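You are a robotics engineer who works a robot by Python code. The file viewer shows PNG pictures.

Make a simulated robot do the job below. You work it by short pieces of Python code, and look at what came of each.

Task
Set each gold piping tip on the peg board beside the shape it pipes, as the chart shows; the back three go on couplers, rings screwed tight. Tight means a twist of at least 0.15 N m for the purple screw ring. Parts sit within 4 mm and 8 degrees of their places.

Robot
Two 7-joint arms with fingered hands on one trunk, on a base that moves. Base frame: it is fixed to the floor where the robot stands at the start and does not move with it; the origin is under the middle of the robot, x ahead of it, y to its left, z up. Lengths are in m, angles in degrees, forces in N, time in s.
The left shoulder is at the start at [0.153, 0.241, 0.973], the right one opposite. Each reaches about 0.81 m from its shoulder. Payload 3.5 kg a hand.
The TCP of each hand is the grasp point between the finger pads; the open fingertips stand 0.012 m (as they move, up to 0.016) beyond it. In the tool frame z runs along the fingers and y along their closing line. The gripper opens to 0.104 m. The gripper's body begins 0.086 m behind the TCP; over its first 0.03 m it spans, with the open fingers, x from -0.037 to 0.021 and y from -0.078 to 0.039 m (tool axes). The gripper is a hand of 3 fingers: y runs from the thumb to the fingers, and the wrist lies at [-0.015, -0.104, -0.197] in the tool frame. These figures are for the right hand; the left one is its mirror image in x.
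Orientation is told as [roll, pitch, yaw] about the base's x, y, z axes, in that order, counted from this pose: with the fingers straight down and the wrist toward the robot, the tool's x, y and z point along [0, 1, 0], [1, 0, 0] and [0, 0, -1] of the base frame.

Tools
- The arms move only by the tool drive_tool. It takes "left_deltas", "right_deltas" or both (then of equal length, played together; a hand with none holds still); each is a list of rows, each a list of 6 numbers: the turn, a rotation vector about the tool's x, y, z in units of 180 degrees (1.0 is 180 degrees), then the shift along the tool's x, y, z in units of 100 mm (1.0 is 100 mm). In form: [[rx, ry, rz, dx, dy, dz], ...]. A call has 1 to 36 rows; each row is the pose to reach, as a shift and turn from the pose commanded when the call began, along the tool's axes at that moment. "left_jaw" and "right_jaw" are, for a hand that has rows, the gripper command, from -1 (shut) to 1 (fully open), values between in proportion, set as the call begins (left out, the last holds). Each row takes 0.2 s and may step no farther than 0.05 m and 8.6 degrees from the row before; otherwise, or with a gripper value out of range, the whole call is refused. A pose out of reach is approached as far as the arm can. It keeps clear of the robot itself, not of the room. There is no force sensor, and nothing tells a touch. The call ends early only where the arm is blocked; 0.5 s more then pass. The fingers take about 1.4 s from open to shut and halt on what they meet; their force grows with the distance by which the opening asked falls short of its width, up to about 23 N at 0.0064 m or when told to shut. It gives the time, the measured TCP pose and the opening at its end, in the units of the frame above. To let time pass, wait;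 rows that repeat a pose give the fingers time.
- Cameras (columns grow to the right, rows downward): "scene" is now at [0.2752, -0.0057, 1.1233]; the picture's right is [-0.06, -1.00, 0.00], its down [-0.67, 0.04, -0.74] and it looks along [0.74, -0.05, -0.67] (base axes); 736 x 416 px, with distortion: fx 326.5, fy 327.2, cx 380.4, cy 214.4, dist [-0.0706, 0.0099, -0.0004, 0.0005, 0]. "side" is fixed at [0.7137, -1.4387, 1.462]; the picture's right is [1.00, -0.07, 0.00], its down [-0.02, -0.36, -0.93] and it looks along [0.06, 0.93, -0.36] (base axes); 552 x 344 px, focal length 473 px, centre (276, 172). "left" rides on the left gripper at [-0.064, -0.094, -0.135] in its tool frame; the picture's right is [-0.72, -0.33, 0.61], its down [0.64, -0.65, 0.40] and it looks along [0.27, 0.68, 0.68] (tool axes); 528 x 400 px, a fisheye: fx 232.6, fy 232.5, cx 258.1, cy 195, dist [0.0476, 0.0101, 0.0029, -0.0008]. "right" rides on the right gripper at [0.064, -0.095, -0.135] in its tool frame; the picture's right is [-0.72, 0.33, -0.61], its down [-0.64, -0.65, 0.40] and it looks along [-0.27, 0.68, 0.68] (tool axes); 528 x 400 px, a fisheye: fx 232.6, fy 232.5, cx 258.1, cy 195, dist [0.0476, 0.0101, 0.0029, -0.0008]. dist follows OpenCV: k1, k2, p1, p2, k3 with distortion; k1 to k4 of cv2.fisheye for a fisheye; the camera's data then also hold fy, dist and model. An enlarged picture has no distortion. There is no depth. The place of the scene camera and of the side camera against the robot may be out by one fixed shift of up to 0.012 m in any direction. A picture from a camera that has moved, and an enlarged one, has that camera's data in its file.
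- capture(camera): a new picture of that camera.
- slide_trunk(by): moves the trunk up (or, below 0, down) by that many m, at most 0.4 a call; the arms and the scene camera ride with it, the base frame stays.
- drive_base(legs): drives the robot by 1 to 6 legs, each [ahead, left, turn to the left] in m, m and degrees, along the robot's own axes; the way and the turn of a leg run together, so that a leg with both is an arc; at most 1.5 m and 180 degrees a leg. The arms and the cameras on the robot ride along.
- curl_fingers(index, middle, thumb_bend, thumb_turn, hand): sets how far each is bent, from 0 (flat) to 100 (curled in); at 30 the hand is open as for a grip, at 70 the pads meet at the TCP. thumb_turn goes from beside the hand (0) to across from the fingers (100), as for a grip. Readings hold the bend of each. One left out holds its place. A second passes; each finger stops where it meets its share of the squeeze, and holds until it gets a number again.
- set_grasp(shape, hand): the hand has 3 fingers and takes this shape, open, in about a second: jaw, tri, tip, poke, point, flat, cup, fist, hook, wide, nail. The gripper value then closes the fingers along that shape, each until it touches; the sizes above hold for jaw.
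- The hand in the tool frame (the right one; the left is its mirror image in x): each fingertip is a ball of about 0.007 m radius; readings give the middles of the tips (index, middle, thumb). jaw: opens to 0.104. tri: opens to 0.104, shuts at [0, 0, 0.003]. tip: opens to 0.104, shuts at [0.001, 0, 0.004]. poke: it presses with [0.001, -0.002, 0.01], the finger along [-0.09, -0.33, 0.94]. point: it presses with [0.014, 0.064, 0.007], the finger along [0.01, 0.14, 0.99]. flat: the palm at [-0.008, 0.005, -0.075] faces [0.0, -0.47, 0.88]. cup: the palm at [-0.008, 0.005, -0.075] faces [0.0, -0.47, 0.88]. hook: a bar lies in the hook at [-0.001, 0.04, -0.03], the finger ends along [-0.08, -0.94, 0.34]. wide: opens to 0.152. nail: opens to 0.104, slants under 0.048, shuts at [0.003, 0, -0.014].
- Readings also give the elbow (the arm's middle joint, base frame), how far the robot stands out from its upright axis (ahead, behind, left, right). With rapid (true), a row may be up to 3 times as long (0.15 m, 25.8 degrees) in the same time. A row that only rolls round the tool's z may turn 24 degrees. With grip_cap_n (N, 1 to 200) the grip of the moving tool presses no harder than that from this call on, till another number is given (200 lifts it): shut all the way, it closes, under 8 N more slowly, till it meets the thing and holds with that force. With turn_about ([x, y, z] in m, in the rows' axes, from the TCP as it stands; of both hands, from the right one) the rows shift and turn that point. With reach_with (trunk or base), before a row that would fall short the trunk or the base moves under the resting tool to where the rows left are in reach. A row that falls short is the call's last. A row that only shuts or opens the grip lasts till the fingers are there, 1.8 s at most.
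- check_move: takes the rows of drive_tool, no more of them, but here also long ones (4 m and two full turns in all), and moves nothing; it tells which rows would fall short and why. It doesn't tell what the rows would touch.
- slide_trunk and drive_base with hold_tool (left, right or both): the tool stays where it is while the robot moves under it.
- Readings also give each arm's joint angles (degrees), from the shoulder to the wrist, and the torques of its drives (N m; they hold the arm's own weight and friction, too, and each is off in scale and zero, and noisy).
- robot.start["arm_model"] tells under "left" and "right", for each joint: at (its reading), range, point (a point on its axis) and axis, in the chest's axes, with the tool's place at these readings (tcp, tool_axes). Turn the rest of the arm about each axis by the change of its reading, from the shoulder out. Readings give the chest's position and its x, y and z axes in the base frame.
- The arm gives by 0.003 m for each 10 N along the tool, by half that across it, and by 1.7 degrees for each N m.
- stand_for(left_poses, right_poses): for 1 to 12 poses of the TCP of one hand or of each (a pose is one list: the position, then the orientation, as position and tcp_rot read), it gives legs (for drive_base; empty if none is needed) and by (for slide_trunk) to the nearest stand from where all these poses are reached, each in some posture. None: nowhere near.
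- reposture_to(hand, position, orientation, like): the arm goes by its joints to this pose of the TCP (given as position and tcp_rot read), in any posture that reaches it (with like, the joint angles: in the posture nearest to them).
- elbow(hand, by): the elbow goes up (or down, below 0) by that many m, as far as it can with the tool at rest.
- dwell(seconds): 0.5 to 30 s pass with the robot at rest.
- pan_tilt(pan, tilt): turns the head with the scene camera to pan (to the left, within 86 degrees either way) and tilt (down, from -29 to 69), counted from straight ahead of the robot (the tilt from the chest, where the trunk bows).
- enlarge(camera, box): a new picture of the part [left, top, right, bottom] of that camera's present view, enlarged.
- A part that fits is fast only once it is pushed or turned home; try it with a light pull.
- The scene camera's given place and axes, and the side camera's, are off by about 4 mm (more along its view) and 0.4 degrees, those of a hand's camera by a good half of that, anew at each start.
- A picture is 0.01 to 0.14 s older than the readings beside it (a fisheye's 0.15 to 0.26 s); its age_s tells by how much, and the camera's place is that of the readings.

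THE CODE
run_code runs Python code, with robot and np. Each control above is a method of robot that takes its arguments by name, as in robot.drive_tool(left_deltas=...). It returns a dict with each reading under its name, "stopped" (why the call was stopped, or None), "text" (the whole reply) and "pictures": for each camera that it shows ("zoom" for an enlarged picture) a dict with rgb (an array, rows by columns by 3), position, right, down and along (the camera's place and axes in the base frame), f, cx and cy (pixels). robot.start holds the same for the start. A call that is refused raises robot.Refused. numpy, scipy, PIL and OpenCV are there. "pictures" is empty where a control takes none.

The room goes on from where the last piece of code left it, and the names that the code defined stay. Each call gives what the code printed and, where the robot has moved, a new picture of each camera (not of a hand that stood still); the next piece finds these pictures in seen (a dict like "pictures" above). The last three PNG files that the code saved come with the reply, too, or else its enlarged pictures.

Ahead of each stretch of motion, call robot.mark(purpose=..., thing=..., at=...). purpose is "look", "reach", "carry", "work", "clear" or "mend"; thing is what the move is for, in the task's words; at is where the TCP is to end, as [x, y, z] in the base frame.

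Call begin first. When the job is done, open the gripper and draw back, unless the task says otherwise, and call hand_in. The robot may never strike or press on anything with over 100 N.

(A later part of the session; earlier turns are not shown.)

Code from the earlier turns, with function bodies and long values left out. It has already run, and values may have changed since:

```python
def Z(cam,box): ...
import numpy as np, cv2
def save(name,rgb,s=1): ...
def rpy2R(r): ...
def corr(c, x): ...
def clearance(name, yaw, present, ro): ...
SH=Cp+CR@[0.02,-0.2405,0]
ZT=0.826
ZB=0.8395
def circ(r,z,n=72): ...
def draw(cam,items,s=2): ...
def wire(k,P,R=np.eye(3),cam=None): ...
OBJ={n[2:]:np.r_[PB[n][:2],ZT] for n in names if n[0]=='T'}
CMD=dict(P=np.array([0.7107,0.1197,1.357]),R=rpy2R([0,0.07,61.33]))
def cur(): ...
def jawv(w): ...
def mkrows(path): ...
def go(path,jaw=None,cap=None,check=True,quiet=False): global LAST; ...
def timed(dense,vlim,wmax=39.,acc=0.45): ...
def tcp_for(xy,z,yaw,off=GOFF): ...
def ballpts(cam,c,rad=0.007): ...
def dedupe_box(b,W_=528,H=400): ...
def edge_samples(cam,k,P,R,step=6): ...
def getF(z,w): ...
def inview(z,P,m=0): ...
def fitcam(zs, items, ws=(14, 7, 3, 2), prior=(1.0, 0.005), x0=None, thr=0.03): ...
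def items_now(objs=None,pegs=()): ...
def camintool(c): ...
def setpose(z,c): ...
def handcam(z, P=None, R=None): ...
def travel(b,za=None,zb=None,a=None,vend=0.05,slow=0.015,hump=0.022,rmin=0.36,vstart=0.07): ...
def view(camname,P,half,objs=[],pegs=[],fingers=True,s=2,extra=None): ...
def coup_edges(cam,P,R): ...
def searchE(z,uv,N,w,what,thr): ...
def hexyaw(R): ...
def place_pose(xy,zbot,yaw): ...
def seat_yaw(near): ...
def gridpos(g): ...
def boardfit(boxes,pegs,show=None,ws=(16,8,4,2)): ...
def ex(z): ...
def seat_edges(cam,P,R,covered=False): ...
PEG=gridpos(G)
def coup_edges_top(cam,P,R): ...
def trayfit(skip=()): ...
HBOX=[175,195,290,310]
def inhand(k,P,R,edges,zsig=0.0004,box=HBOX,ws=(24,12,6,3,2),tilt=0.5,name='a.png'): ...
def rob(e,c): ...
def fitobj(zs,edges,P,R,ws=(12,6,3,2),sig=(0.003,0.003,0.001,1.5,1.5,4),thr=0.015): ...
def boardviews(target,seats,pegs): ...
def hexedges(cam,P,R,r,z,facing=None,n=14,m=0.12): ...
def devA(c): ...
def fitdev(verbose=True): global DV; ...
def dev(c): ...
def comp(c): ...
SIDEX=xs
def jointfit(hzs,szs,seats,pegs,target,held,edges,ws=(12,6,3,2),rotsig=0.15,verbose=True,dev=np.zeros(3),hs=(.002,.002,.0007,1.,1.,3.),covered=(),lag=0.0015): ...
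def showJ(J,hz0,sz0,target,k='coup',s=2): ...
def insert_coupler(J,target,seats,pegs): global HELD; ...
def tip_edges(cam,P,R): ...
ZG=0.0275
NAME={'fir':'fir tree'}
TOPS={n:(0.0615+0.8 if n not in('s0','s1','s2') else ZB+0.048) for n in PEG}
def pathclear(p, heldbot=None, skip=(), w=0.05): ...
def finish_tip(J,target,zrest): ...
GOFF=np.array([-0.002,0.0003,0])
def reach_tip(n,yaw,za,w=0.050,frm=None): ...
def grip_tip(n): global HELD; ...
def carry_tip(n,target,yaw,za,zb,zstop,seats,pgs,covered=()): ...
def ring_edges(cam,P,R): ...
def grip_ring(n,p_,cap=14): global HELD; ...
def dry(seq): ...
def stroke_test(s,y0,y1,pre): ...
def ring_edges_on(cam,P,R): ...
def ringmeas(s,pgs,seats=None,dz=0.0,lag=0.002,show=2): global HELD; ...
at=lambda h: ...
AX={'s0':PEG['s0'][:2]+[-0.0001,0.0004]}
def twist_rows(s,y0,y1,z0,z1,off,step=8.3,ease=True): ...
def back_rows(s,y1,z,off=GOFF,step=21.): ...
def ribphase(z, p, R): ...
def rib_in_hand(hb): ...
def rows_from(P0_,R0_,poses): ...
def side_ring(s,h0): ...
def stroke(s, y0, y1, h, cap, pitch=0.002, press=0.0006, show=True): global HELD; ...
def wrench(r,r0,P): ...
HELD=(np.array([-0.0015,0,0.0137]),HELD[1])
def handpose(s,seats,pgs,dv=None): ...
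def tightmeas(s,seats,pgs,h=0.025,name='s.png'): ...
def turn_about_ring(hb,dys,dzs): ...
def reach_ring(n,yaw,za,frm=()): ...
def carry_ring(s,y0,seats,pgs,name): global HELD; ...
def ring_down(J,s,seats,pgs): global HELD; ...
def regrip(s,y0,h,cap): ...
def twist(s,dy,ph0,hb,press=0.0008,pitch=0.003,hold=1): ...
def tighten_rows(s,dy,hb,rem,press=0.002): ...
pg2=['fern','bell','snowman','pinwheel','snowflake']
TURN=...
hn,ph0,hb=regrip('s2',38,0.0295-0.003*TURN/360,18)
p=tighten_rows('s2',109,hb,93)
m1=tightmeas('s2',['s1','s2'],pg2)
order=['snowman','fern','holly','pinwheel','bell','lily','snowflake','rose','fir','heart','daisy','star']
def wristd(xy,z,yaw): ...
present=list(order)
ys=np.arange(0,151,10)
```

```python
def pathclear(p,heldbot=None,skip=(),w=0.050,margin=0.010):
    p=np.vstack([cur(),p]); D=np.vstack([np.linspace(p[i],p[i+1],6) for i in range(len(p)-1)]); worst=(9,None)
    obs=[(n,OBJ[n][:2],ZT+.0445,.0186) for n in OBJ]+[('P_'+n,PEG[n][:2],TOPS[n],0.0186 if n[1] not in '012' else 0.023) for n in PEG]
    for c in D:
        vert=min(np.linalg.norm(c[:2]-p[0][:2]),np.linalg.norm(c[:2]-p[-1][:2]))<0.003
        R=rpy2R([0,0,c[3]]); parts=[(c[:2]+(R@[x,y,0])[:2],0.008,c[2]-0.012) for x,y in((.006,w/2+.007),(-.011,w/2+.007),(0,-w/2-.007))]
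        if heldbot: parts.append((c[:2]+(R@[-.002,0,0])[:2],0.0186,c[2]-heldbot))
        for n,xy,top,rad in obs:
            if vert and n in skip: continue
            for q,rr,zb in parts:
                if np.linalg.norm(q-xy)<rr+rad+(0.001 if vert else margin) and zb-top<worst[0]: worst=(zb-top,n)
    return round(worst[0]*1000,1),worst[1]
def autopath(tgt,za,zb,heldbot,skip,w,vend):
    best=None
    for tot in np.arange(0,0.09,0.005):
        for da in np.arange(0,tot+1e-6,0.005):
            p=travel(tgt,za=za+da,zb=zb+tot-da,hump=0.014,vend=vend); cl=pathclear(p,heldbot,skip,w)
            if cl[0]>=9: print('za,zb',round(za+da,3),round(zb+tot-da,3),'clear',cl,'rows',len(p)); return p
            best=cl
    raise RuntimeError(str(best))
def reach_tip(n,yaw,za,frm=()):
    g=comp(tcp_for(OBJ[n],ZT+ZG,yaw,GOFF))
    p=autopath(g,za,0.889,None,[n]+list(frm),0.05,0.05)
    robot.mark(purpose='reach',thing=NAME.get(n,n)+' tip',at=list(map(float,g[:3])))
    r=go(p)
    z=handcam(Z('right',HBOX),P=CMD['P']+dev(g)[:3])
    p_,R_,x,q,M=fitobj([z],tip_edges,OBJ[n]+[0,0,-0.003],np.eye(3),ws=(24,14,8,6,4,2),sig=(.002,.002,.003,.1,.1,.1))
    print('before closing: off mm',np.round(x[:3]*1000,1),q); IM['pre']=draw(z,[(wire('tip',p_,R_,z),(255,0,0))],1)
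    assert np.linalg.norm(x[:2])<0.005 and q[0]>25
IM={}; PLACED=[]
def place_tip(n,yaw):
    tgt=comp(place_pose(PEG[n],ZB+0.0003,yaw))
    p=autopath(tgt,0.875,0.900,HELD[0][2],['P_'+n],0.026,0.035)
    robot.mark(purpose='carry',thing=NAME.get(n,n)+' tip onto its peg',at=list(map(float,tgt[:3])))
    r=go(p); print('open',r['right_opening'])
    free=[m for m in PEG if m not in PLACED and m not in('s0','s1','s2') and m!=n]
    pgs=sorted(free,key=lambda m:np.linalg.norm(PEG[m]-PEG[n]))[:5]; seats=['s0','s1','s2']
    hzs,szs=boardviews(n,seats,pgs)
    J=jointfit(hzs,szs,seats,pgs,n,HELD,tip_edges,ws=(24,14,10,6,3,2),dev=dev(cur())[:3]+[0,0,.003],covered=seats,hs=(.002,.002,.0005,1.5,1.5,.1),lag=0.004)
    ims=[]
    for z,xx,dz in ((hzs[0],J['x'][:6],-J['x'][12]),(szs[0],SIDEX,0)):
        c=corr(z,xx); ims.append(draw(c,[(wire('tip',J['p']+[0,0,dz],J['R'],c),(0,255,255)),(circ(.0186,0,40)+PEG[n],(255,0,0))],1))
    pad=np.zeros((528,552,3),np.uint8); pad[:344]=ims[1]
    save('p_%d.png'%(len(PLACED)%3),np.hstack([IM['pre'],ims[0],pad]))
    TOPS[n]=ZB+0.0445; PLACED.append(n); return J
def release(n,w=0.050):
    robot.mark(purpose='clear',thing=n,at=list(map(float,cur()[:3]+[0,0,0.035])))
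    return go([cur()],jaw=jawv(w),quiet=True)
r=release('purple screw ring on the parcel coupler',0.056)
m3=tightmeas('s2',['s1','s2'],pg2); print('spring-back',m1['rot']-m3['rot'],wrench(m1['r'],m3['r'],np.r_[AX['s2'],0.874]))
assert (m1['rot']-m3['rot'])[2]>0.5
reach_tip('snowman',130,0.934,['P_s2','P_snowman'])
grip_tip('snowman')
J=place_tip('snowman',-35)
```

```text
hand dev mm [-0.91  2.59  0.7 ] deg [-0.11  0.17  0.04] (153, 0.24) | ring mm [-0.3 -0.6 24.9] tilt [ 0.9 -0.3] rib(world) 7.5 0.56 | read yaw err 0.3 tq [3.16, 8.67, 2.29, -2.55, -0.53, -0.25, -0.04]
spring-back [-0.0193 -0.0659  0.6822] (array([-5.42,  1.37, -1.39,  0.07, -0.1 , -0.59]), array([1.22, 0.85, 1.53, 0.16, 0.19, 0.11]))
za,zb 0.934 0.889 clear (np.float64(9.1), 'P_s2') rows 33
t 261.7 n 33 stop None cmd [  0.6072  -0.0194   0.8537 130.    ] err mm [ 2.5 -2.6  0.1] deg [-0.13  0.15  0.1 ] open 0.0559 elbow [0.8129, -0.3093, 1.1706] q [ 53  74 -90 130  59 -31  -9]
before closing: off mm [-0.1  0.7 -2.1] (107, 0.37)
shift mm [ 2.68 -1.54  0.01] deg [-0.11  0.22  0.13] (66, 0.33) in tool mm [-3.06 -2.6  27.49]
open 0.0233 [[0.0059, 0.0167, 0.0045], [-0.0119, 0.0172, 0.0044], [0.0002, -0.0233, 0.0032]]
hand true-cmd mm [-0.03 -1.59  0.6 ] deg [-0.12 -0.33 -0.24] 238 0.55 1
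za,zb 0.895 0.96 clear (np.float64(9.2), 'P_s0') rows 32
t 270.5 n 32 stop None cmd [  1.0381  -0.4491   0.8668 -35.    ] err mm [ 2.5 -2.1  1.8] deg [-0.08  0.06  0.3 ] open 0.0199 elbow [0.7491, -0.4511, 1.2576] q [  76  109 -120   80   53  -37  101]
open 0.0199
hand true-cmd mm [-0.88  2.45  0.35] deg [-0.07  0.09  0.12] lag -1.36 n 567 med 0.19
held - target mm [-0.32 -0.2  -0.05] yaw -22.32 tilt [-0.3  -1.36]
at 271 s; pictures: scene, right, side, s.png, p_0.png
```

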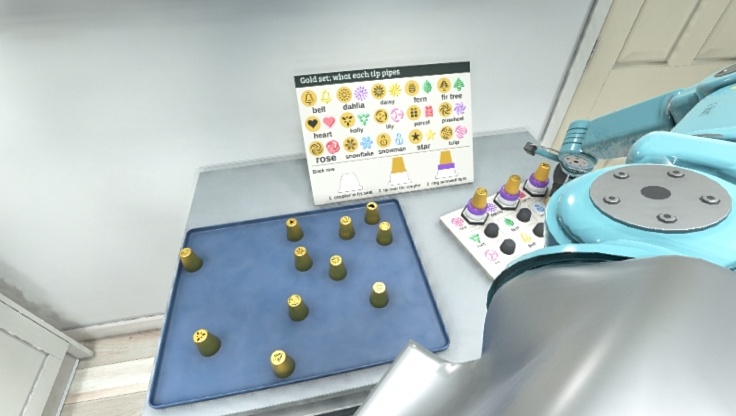

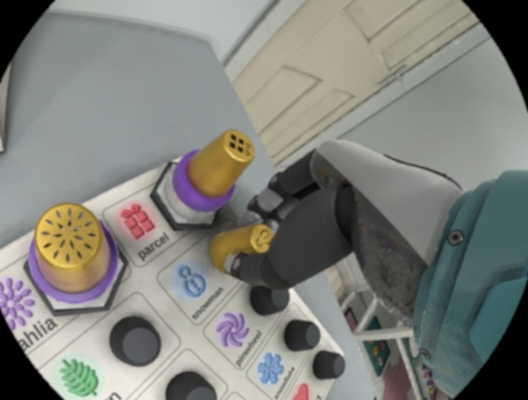

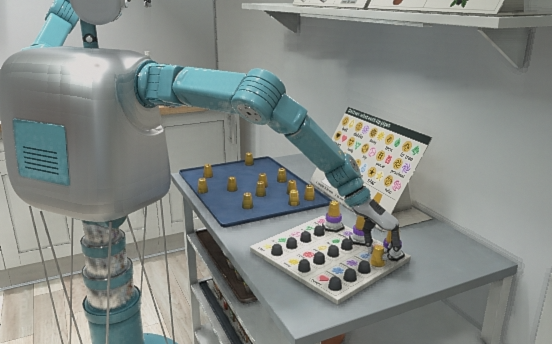

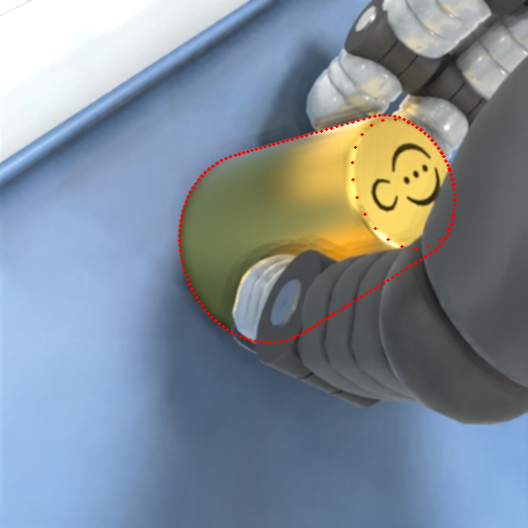

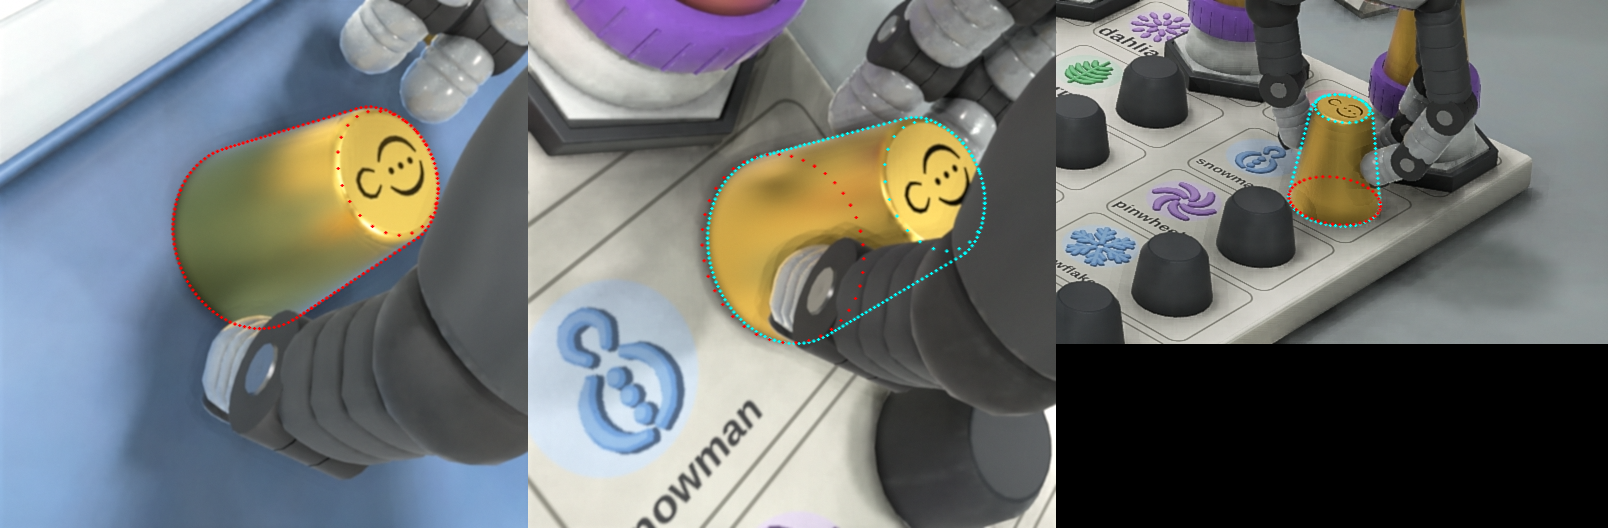

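```python
def okplace(J,n):
    d=J['p']-PEG[n]; return np.linalg.norm(d[:2])<0.0025 and d[2]<0.0025 and np.abs(J['R'][:2,2]).max()<0.08
def cycle(n,ypick,yplace):
    global J
    prev=PLACED[-1]; assert okplace(J,prev),'previous not right'
    release(NAME.get(prev,prev)+' tip')
    reach_tip(n,ypick,0.899,['P_'+prev]); grip_tip(n); J=place_tip(n,yplace)
cycle('fern',105,-35); cycle('holly',50,-35)
```

```text
za,zb 0.954 0.889 clear (np.float64(9.2), 'P_s0') rows 27
t 277.8 n 27 stop None cmd [  0.7159  -0.0699   0.8536 105.    ] err mm [ 2.  -0.9 -1.2] deg [ 0.03 -0.1   0.2 ] open 0.0481 elbow [0.8002, -0.3767, 1.2277] q [ 26  91 -68 126  52 -16   8]
before closing: off mm [ 0.2 -0.7  4.3] (93, 0.31)
shift mm [ 0.6  -0.84  0.01] deg [-0.03 -0.09 -0.6 ] (58, 0.45) in tool mm [-2.37 -0.67 27.49]
open 0.0229 [[0.0065, 0.0177, 0.0039], [-0.0111, 0.0177, 0.0038], [0.0001, -0.0199, 0.0032]]
hand true-cmd mm [ 0.09 -0.27 -0.55] deg [-0.12 -0.23  0.01] 591 0.67 5
za,zb 0.875 0.9 clear (np.float64(12.5), 'P_fern') rows 25
t 284.9 n 25 stop None cmd [  0.9757  -0.3693   0.8669 -35.    ] err mm [ 1.2 -1.3 -0.5] deg [-0.25 -0.19 -0.2 ] open 0.0207 elbow [0.7387, -0.4647, 1.2602] q [  78  112 -118  103   39  -55  119]
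open 0.0207
hand true-cmd mm [-0.69  2.23 -0.1 ] deg [-0.06 -0.   -0.15] lag 0.09 n 483 med 0.32
held - target mm [-0.12 -0.47 -0.08] yaw 1.95 tilt [ 0.52 -0.15]
za,zb 0.934 0.889 clear (np.float64(12.1), 'P_s0') rows 24
t 291.5 n 24 stop None cmd [ 0.5727  0.2111  0.8543 50.    ] err mm [ 2.1 -1.6  0.1] deg [-0.19 -0.23  0.2 ] open 0.0492 elbow [0.7269, -0.0469, 1.1374] q [  75   20 -103  100   29  -82  104]
before closing: off mm [-1.1 -1.4 -2.7] (77, 0.22)
shift mm [-2.38 -2.54 -0.02] deg [ 0.63 -0.24 -0.23] (78, 0.36) in tool mm [-1.8  -3.15 27.51]
open 0.0221 [[0.0066, 0.0156, 0.0043], [-0.0106, 0.016, 0.0037], [-0.0006, -0.0232, 0.0023]]
hand true-cmd mm [-0.28  0.86  3.64] deg [-0.46  0.14 -0.22] 479 0.59 2
za,zb 0.89 0.935 clear (np.float64(11.8), 'lily') rows 23
t 298.4 n 23 stop None cmd [  0.917   -0.292    0.8671 -35.    ] err mm [ 1.6 -0.8  1.2] deg [ 0.   0.  -0.2] open 0.0208 elbow [0.7646, -0.4424, 1.2584] q [  72  106 -112  118   36  -70  134]
open 0.0208
hand true-cmd mm [ 0.01  2.24 -0.36] deg [ 0.03  0.11 -0.13] lag -1.6 n 409 med 0.21
held - target mm [ 0.7   0.25 -0.43] yaw -2.68 tilt [-0.73 -0.29]
at 298 s; pictures: scene, right, side, p_1.png, s.png, p_2.png
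```

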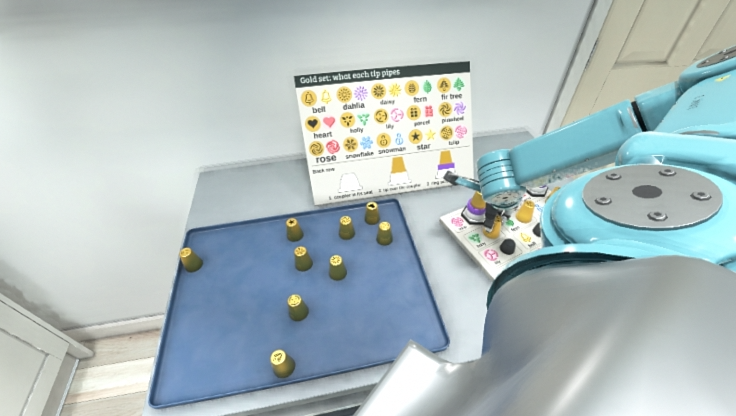

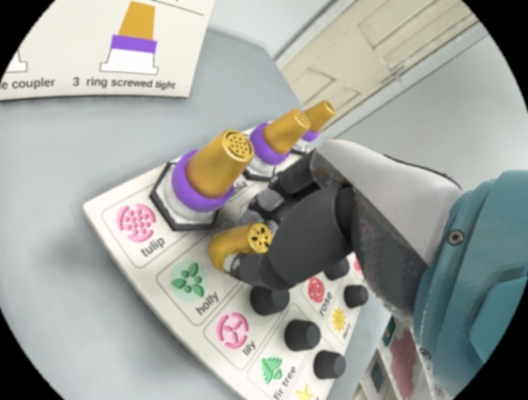

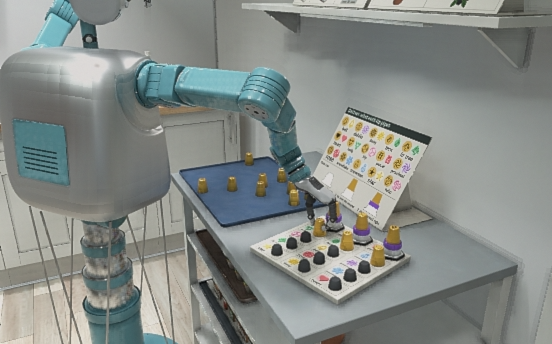

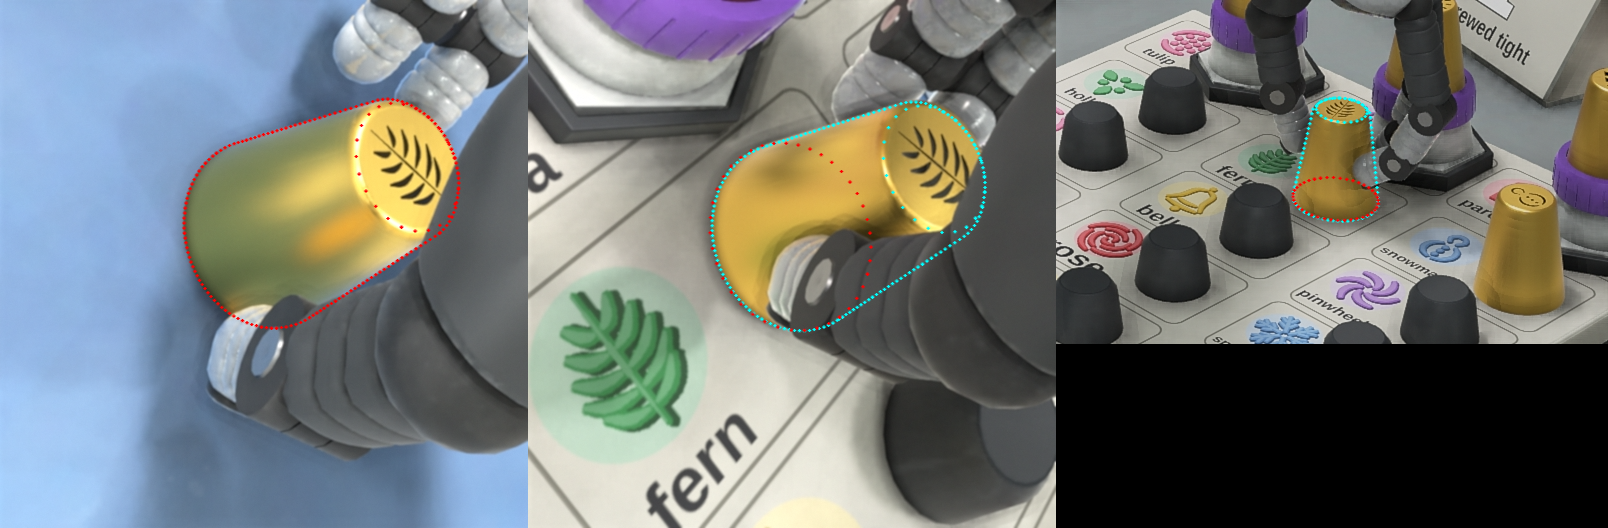

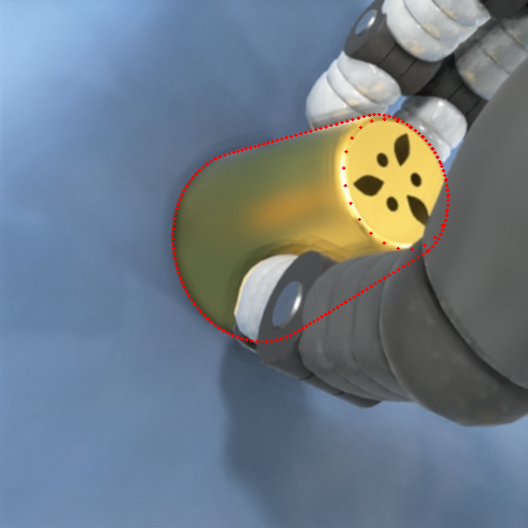

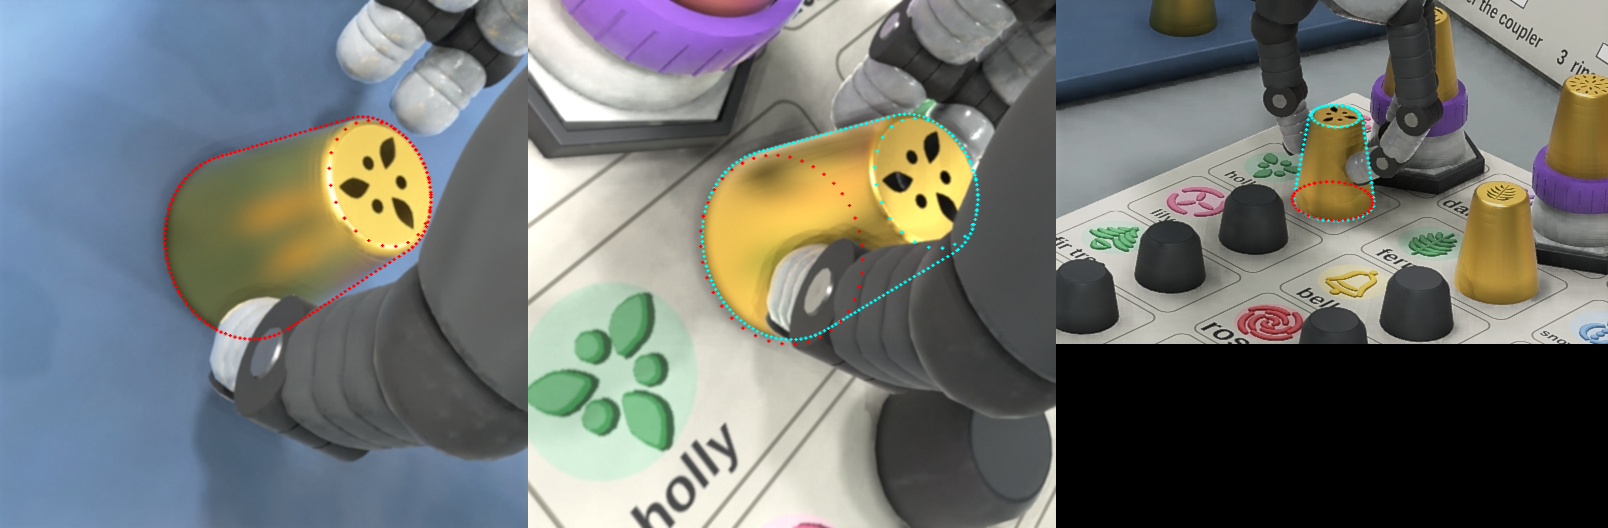

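```python
cycle('pinwheel',35,-30); cycle('bell',55,-30); cycle('lily',30,-30)
```

```text
za,zb 0.934 0.889 clear (np.float64(11.1), 'P_s0') rows 17
t 303.6 n 17 stop None cmd [ 0.8688  0.0323  0.8543 35.    ] err mm [ 0.9 -0.3 -0.1] deg [-0.34  0.13  0.1 ] open 0.0492 elbow [0.8261, -0.2798, 1.194] q [  73   71 -102  108   28  -55   92]
before closing: off mm [ 1.5 -1.2 -2.4] (69, 0.31)
shift mm [-0.51 -2.48 -0.01] deg [ 0.48 -0.31 -0.06] (72, 0.33) in tool mm [-3.73 -1.52 27.51]
open 0.0218 [[0.0059, 0.0166, 0.004], [-0.0108, 0.0184, 0.004], [0.0, -0.0209, 0.003]]
hand true-cmd mm [-3.13  0.17  0.43] deg [-0.51  0.   -0.09] 317 0.52 4
Traceback (most recent call last):
  File "code85", line 2, in <module>
    cycle('pinwheel',35,-30); cycle('bell',55,-30); cycle('lily',30,-30)
    ~~~~~^^^^^^^^^^^^^^^^^^^
  File "code84", line 8, in cycle
    reach_tip(n,ypick,0.899,['P_'+prev]); grip_tip(n); J=place_tip(n,yplace)
                                                         ~~~~~~~~~^^^^^^^^^^
  File "code83", line 34, in place_tip
    p=autopath(tgt,0.875,0.900,HELD[0][2],['P_'+n],0.026,0.035)
  File "code83", line 21, in autopath
    raise RuntimeError(str(best))
RuntimeError: (np.float64(-13.8), 'P_s0')
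at 305 s; pictures: scene, right, side, s.png
```

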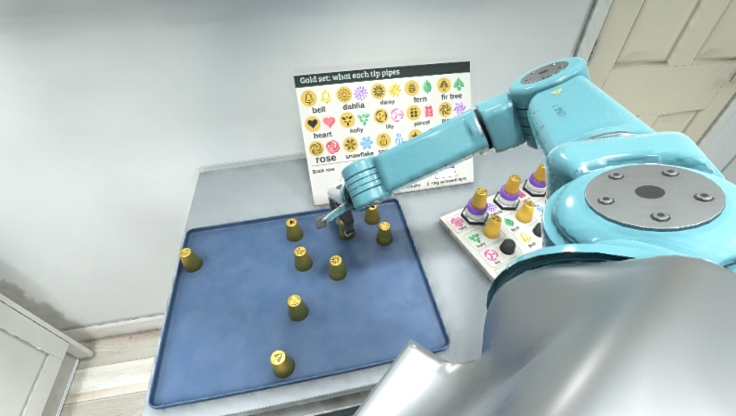

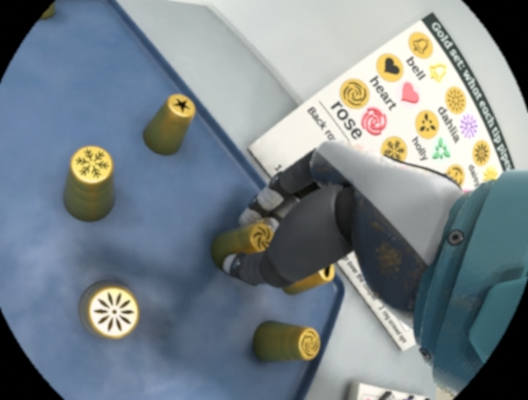

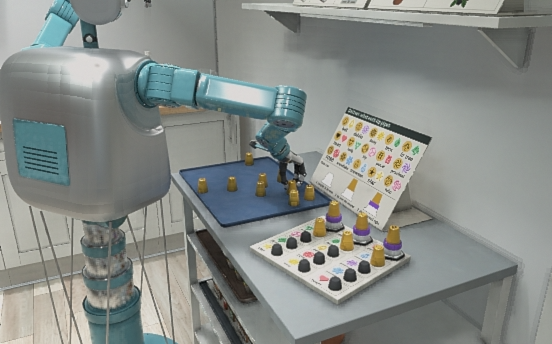

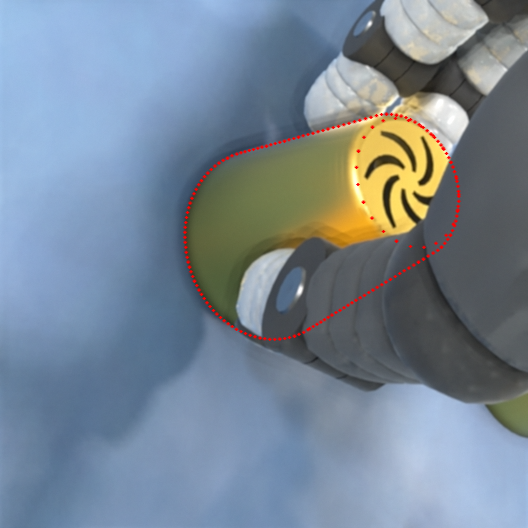

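```python
import inspect
def travel(b,za=None,zb=None,a=None,vend=0.05,slow=0.015,hump=0.022,vstart=0.07,arch=0.0):
    a=cur() if a is None else np.array(a,float); b=np.array(b,float)
    za=a[2] if za is None else max(za,a[2]); zb=b[2] if zb is None else max(zb,b[2])
    pts=[np.r_[a[:2],z,a[3]] for z in np.linspace(a[2],za,25)[:-1]] if za>a[2]+1e-5 else []
    n=300; s=np.linspace(0,1,n); Lh=np.linalg.norm(b[:2]-a[:2]); rr=min(0.05,Lh/2.01)/max(Lh,1e-6)
    s=0.5-0.5*np.cos(np.pi*s); yaw=a[3]+(b[3]-a[3])*s
    xy0=a[:2]+np.outer(s,b[:2]-a[:2])
    up=np.sqrt(np.clip(1-(1-np.minimum(s/rr,1))**2,0,1)); dn=np.sqrt(np.clip(1-(1-np.minimum((1-s)/rr,1))**2,0,1))
    sm=s*s*(3-2*s); z=za+(zb-za)*sm+hump*np.minimum(up,dn)+arch*np.sqrt(np.clip(4*s*(1-s),0,1))
    c_,s_=np.cos(np.radians(yaw)),np.sin(np.radians(yaw)); wo=np.c_[-0.104*c_+0.015*s_,-0.104*s_-0.015*c_]
    nrm=np.array([-(b-a)[1],(b-a)[0]])/max(Lh,1e-6); nrm*=np.sign(nrm@((a[:2]+b[:2])/2-SH[:2]))
    def wd(xy): return np.sqrt(((xy+wo-SH[:2])**2).sum(1)+(z+0.197-SH[2])**2)
    d0=wd(xy0); need=np.minimum(0.265,d0[0]+(d0[-1]-d0[0])*s-0.014)
    for k in np.arange(0,0.2,0.005):
        xy=xy0+np.outer(k*np.sin(np.pi*s),nrm)
        if (wd(xy)>=need)[(s>0.08)&(s<0.92)].all(): break
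    pts+=list(np.c_[xy,z,yaw])
    if zb>b[2]+1e-5: pts+=[np.r_[b[:2],z,b[3]] for z in np.linspace(zb,b[2],40)[1:]]
    D=np.array(pts); v=np.full(len(D),0.225)
    db=np.linalg.norm(D[:,:3]-b[:3],axis=1); da=np.linalg.norm(D[:,:3]-a[:3],axis=1)
    v[np.linalg.norm(D[:,:2]-b[:2],axis=1)<0.02]=0.11; v[np.linalg.norm(D[:,:2]-a[:2],axis=1)<0.012]=0.13
    v[db<slow]=vend; v[da<0.012]=np.minimum(v[da<0.012],vstart)
    return timed(D,v)
def autopath(tgt,za,zb,heldbot,skip,w,vend):
    C=sorted([(da*0.6+db*0.6+ar,da,db,ar) for da in np.arange(0,0.051,0.01) for db in np.arange(0,0.041,0.01) for ar in np.arange(0.005,0.07,0.01)])
    for c,da,db,ar in C:
        p=travel(tgt,za=za+da,zb=zb+db,hump=0.012,vend=vend,arch=ar); cl=pathclear(p,heldbot,skip,w)
        if cl[0]>=11 and len(p)<=36:
            d=dry(p)
            if d=='every row is in reach': print('za,zb,arch',round(za+da,3),round(zb+db,3),round(ar,3),'clear',cl,'rows',len(p)); return p
    raise RuntimeError(str(cl))
J=place_tip('pinwheel',-30)
cycle('bell',55,-30); cycle('lily',30,-30)
```

```text
za,zb,arch 0.875 0.91 0.055 clear (np.float64(13.6), 'P_s0') rows 20
t 309.7 n 20 stop None cmd [  0.996   -0.4793   0.8669 -30.    ] err mm [ 2.2 -1.1  0.7] deg [-0.27 -0.07  0.4 ] open 0.0204 elbow [0.6922, -0.4999, 1.2466] q [  88  122 -125   88   44  -38   94]
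open 0.0204
hand true-cmd mm [-1.25  3.26  0.24] deg [-0.08  0.08  0.11] lag -0.0 n 422 med 0.27
held - target mm [-0.45 -0.54  0.  ] yaw 17.49 tilt [-0.63 -0.94]
za,zb,arch 0.939 0.889 0.005 clear (np.float64(11.4), 'bell') rows 27
t 316.8 n 27 stop None cmd [ 0.7283  0.3335  0.8543 55.    ] err mm [ 2.3 -1.   0.5] deg [-0.02  0.14 -0.2 ] open 0.0487 elbow [0.7048, -0.0236, 1.1527] q [ 78  15 -99  53  48 -48  66]
before closing: off mm [ 0.2 -0.6 -1.3] (98, 0.39)
shift mm [-2.34 -2.66 -0.02] deg [ 0.47 -0.31 -1.27] (73, 0.27) in tool mm [-1.62 -3.18 27.51]
open 0.0217 [[0.0056, 0.016, 0.0033], [-0.0111, 0.0164, 0.0034], [0.0004, -0.0218, 0.0036]]
numpy/_core/fromnumeric.py:3860: RuntimeWarning: Mean of empty slice.
  return _methods._mean(a, axis=axis, dtype=dtype,
numpy/_core/_methods.py:144: RuntimeWarning: invalid value encountered in scalar divide
  ret = ret.dtype.type(ret / rcount)
no tray fit list index out of range
za,zb,arch 0.885 0.91 0.015 clear (np.float64(12.6), 'P_fern') rows 25
t 324.0 n 25 stop None cmd [  0.936   -0.4028   0.867  -30.    ] err mm [ 1.9 -0.5  1.4] deg [-0.1  -0.17  0.2 ] open 0.022 elbow [0.6957, -0.4987, 1.2639] q [  82  122 -124  110   30  -51  116]
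open 0.022
hand true-cmd mm [ 0.3   3.09 -0.3 ] deg [-0.09  0.01  0.01] lag -2.98 n 474 med 0.23
held - target mm [ 0.4   0.5  -0.42] yaw -3.73 tilt [ 0.88 -0.41]
za,zb,arch 0.939 0.889 0.005 clear (np.float64(11.6), 'lily') rows 21
t 330.0 n 21 stop None cmd [ 0.6657  0.0768  0.8539 30.    ] err mm [ 0.9 -1.5  0.8] deg [-0.16 -0.32 -0.3 ] open 0.0498 elbow [0.7949, -0.1492, 1.1413] q [  71   43 -105  123   24  -94  121]
before closing: off mm [ 1.7 -0.1 -3.5] (88, 0.53)
shift mm [-2.48 -2.06  0.01] deg [ 0.16  0.29 -0.2 ] (71, 0.36) in tool mm [-2.55 -2.87 27.49]
open 0.0205 [[0.0063, 0.0152, 0.0045], [-0.0115, 0.0156, 0.0042], [0.0003, -0.0225, 0.0025]]
hand true-cmd mm [-1.5   3.29  2.43] deg [-1.07 -0.16  1.  ] 49 0.16 1
za,zb,arch 0.895 0.92 0.005 clear (np.float64(14.0), 'daisy') rows 19
t 336.2 n 19 stop None cmd [  0.8758  -0.3226   0.8671 -30.    ] err mm [ 1.9 -2.   0.4] deg [-0.1  -0.17 -0.  ] open 0.0214 elbow [0.7335, -0.4663, 1.2738] q [  73  113 -120  126   25  -67  135]
open 0.0214
hand true-cmd mm [ 0.57  1.28 -0.03] deg [-0.04 -0.   -0.09] lag -3.62 n 423 med 0.25
held - target mm [ 0.58  0.15 -0.13] yaw 22.37 tilt [-1.07 -1.95]
at 336 s; pictures: scene, right, side, p_1.png, s.png, p_2.png
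```

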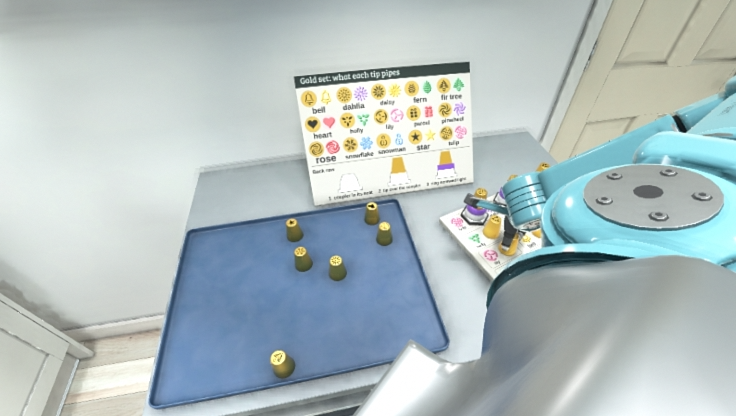

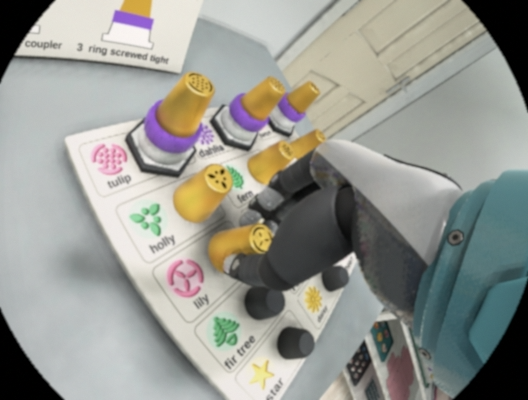

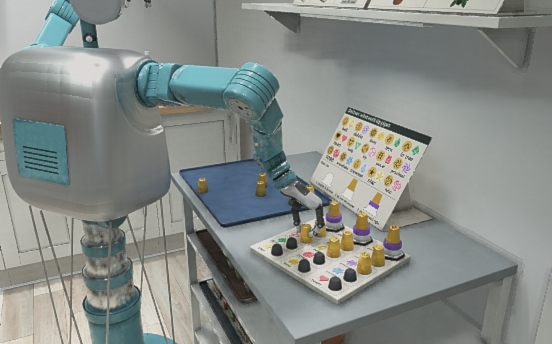

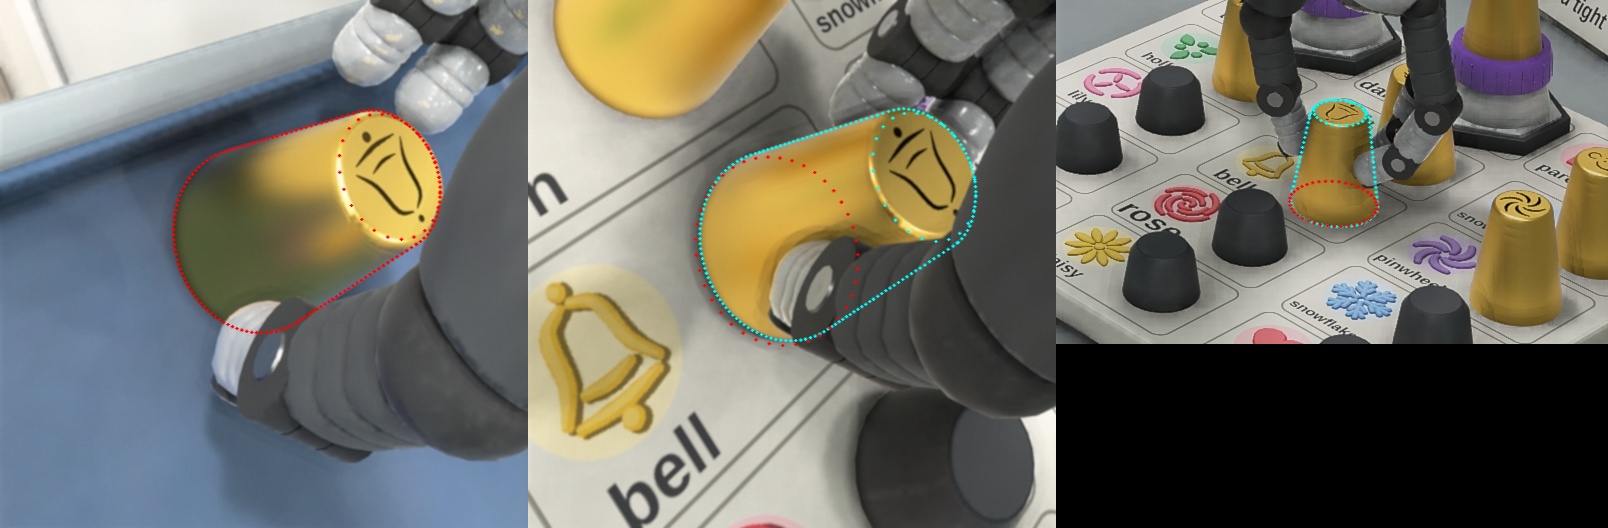

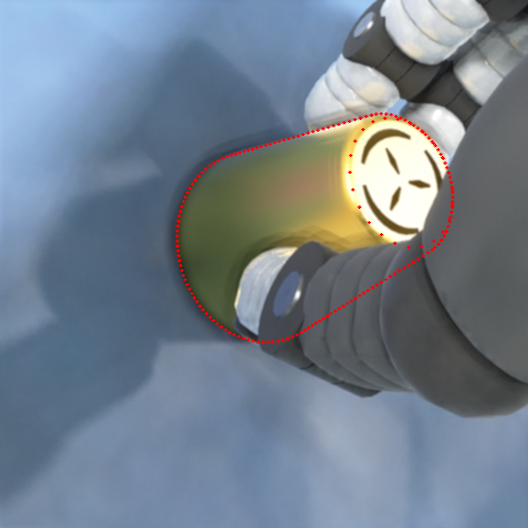

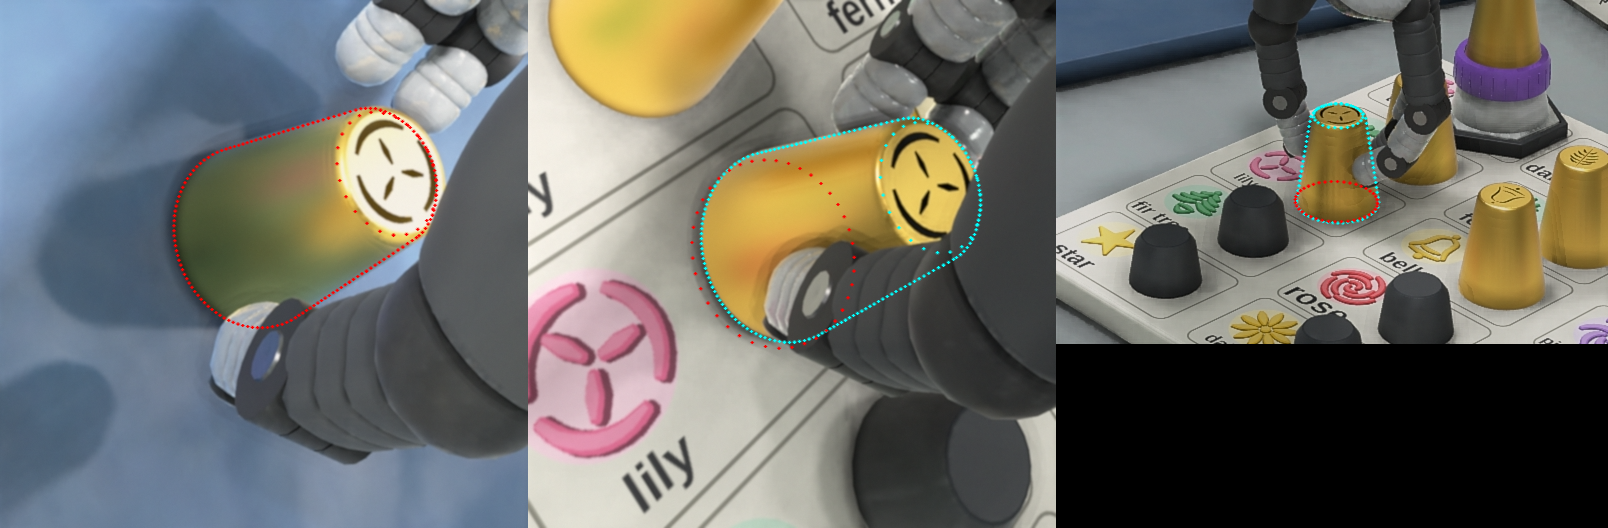

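```python
def grip_tip(n):
    global HELD
    r=go([cur()],jaw=-1,cap=9,quiet=True); dv=dev(cur())[:3]
    HELD,p_,R_=inhand('tip',OBJ[n]-dv,np.eye(3),tip_edges,ws=(24,14,8,6,4,2),zsig=0.0001,tilt=0.5,name=None)
    print('open',r['right_opening']); assert 0.018<r['right_opening']<0.030 and np.linalg.norm(HELD[0][:2]-[-.002,-.001])<0.005
    del OBJ[n]
for n in ('snowflake','heart'): print(n,[(y,round(1000*clearance(n,y,list(OBJ),0.031))) for y in range(-30,60,10)])
assert clearance('heart',-15,list(OBJ),0.031)>0.012 and clearance('snowflake',25,list(OBJ),0.031)>0.012
cycle('snowflake',25,-35); cycle('heart',-15,-35); cycle('rose',10,-35)
```

```text
snowflake [(-30, 34), (-20, 31), (-10, 25), (0, 20), (10, 16), (20, 15), (30, 16), (40, 15), (50, 15)]
heart [(-30, 35), (-20, 29), (-10, 22), (0, 15), (10, 8), (20, 3), (30, -1), (40, -2), (50, 1)]
za,zb,arch 0.909 0.899 0.005 clear (np.float64(11.5), 'P_lily') rows 17
t 341.3 n 17 stop None cmd [ 0.7724  0.1017  0.854  25.    ] err mm [ 1.8 -1.2 -1.7] deg [-0.27  0.1  -0.1 ] open 0.0487 elbow [0.8099, -0.1805, 1.1643] q [  74   51 -101  109   30  -79  111]
before closing: off mm [ 0.8 -1.1 -2.5] (78, 0.42)
shift mm [-1.7  -1.58  0.  ] deg [ 0.15  0.06 -0.15] (63, 0.3) in tool mm [-2.71 -1.89 27.5 ]
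open 0.0238
za,zb,arch 0.895 0.91 0.015 clear (np.float64(13.4), 'P_pinwheel') rows 23
t 347.9 n 23 stop None cmd [  0.9545  -0.5123   0.8668 -35.    ] err mm [3.3 0.1 1.2] deg [-0.17 -0.25 -0.  ] open 0.0205 elbow [0.6756, -0.5089, 1.2705] q [  81  126 -127   94   38  -35  107]
open 0.0205
hand true-cmd mm [0.09 3.23 0.5 ] deg [-0.06  0.04 -0.11] lag -1.68 n 360 med 0.25
held - target mm [1.12 0.29 0.2 ] yaw 22.41 tilt [-0.86 -1.73]
za,zb,arch 0.909 0.889 0.035 clear (np.float64(11.5), 'P_s0') rows 19
t 353.4 n 19 stop None cmd [  0.9239  -0.0162   0.8538 -15.    ] err mm [ 1.4 -1.  -0.3] deg [-0.1   0.03  0.1 ] open 0.0489 elbow [0.8218, -0.256, 1.1737] q [ 68  65 -92  97  40 -82 122]
before closing: off mm [ 1.8 -2.2 -2.6] (75, 0.35)
shift mm [-1.76 -0.8   0.01] deg [ 0.29 -0.04  0.28] (64, 0.28) in tool mm [-3.22 -1.18 27.49]
open 0.0223
za,zb,arch 0.895 0.91 0.045 clear (np.float64(11.5), 'P_s0') rows 21
t 360.0 n 21 stop None cmd [  0.9128  -0.5431   0.8667 -35.    ] err mm [ 2.5 -1.3  0.7] deg [-0.08  0.06 -0.  ] open 0.0221 elbow [0.6296, -0.5308, 1.2671] q [  84  136 -129   98   34  -34  102]
open 0.0221
hand true-cmd mm [-0.2   4.26  0.15] deg [-0.01  0.06 -0.05] lag -2.32 n 379 med 0.27
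held - target mm [-1.    1.52 -0.19] yaw 2.84 tilt [-0.04 -1.1 ]
za,zb,arch 0.909 0.889 0.035 clear (np.float64(13.9), 'P_s0') rows 19
t 365.5 n 19 stop None cmd [ 0.8675 -0.0548  0.8537 10.    ] err mm [ 1.9 -1.7 -0.4] deg [ 0.05  0.31 -0.1 ] open 0.0491 elbow [0.8198, -0.3232, 1.1988] q [  68   78 -101  118   26  -71  115]
before closing: off mm [ 0.3 -1.4 -1.6] (75, 0.36)
shift mm [-0.85 -1.22  0.01] deg [0.17 0.11 0.12] (75, 0.33) in tool mm [-3.05 -0.74 27.49]
open 0.0229
za,zb,arch 0.875 0.93 0.005 clear (np.float64(11.0), 'P_holly') rows 17
t 371.3 n 17 stop None cmd [  0.8933  -0.4321   0.8669 -35.    ] err mm [ 2.4 -2.   0.2] deg [-0.39  0.15  0.2 ] open 0.0239 elbow [0.6728, -0.5103, 1.2812] q [  77  127 -125  116   26  -52  124]
open 0.0239
hand true-cmd mm [-0.35  2.32  0.48] deg [-0.03  0.05  0.07] lag -3.21 n 374 med 0.24
held - target mm [-0.93  0.07  0.25] yaw -22.32 tilt [-0.07 -1.57]
at 371 s; pictures: scene, right, side, p_0.png, p_1.png, p_2.png
```

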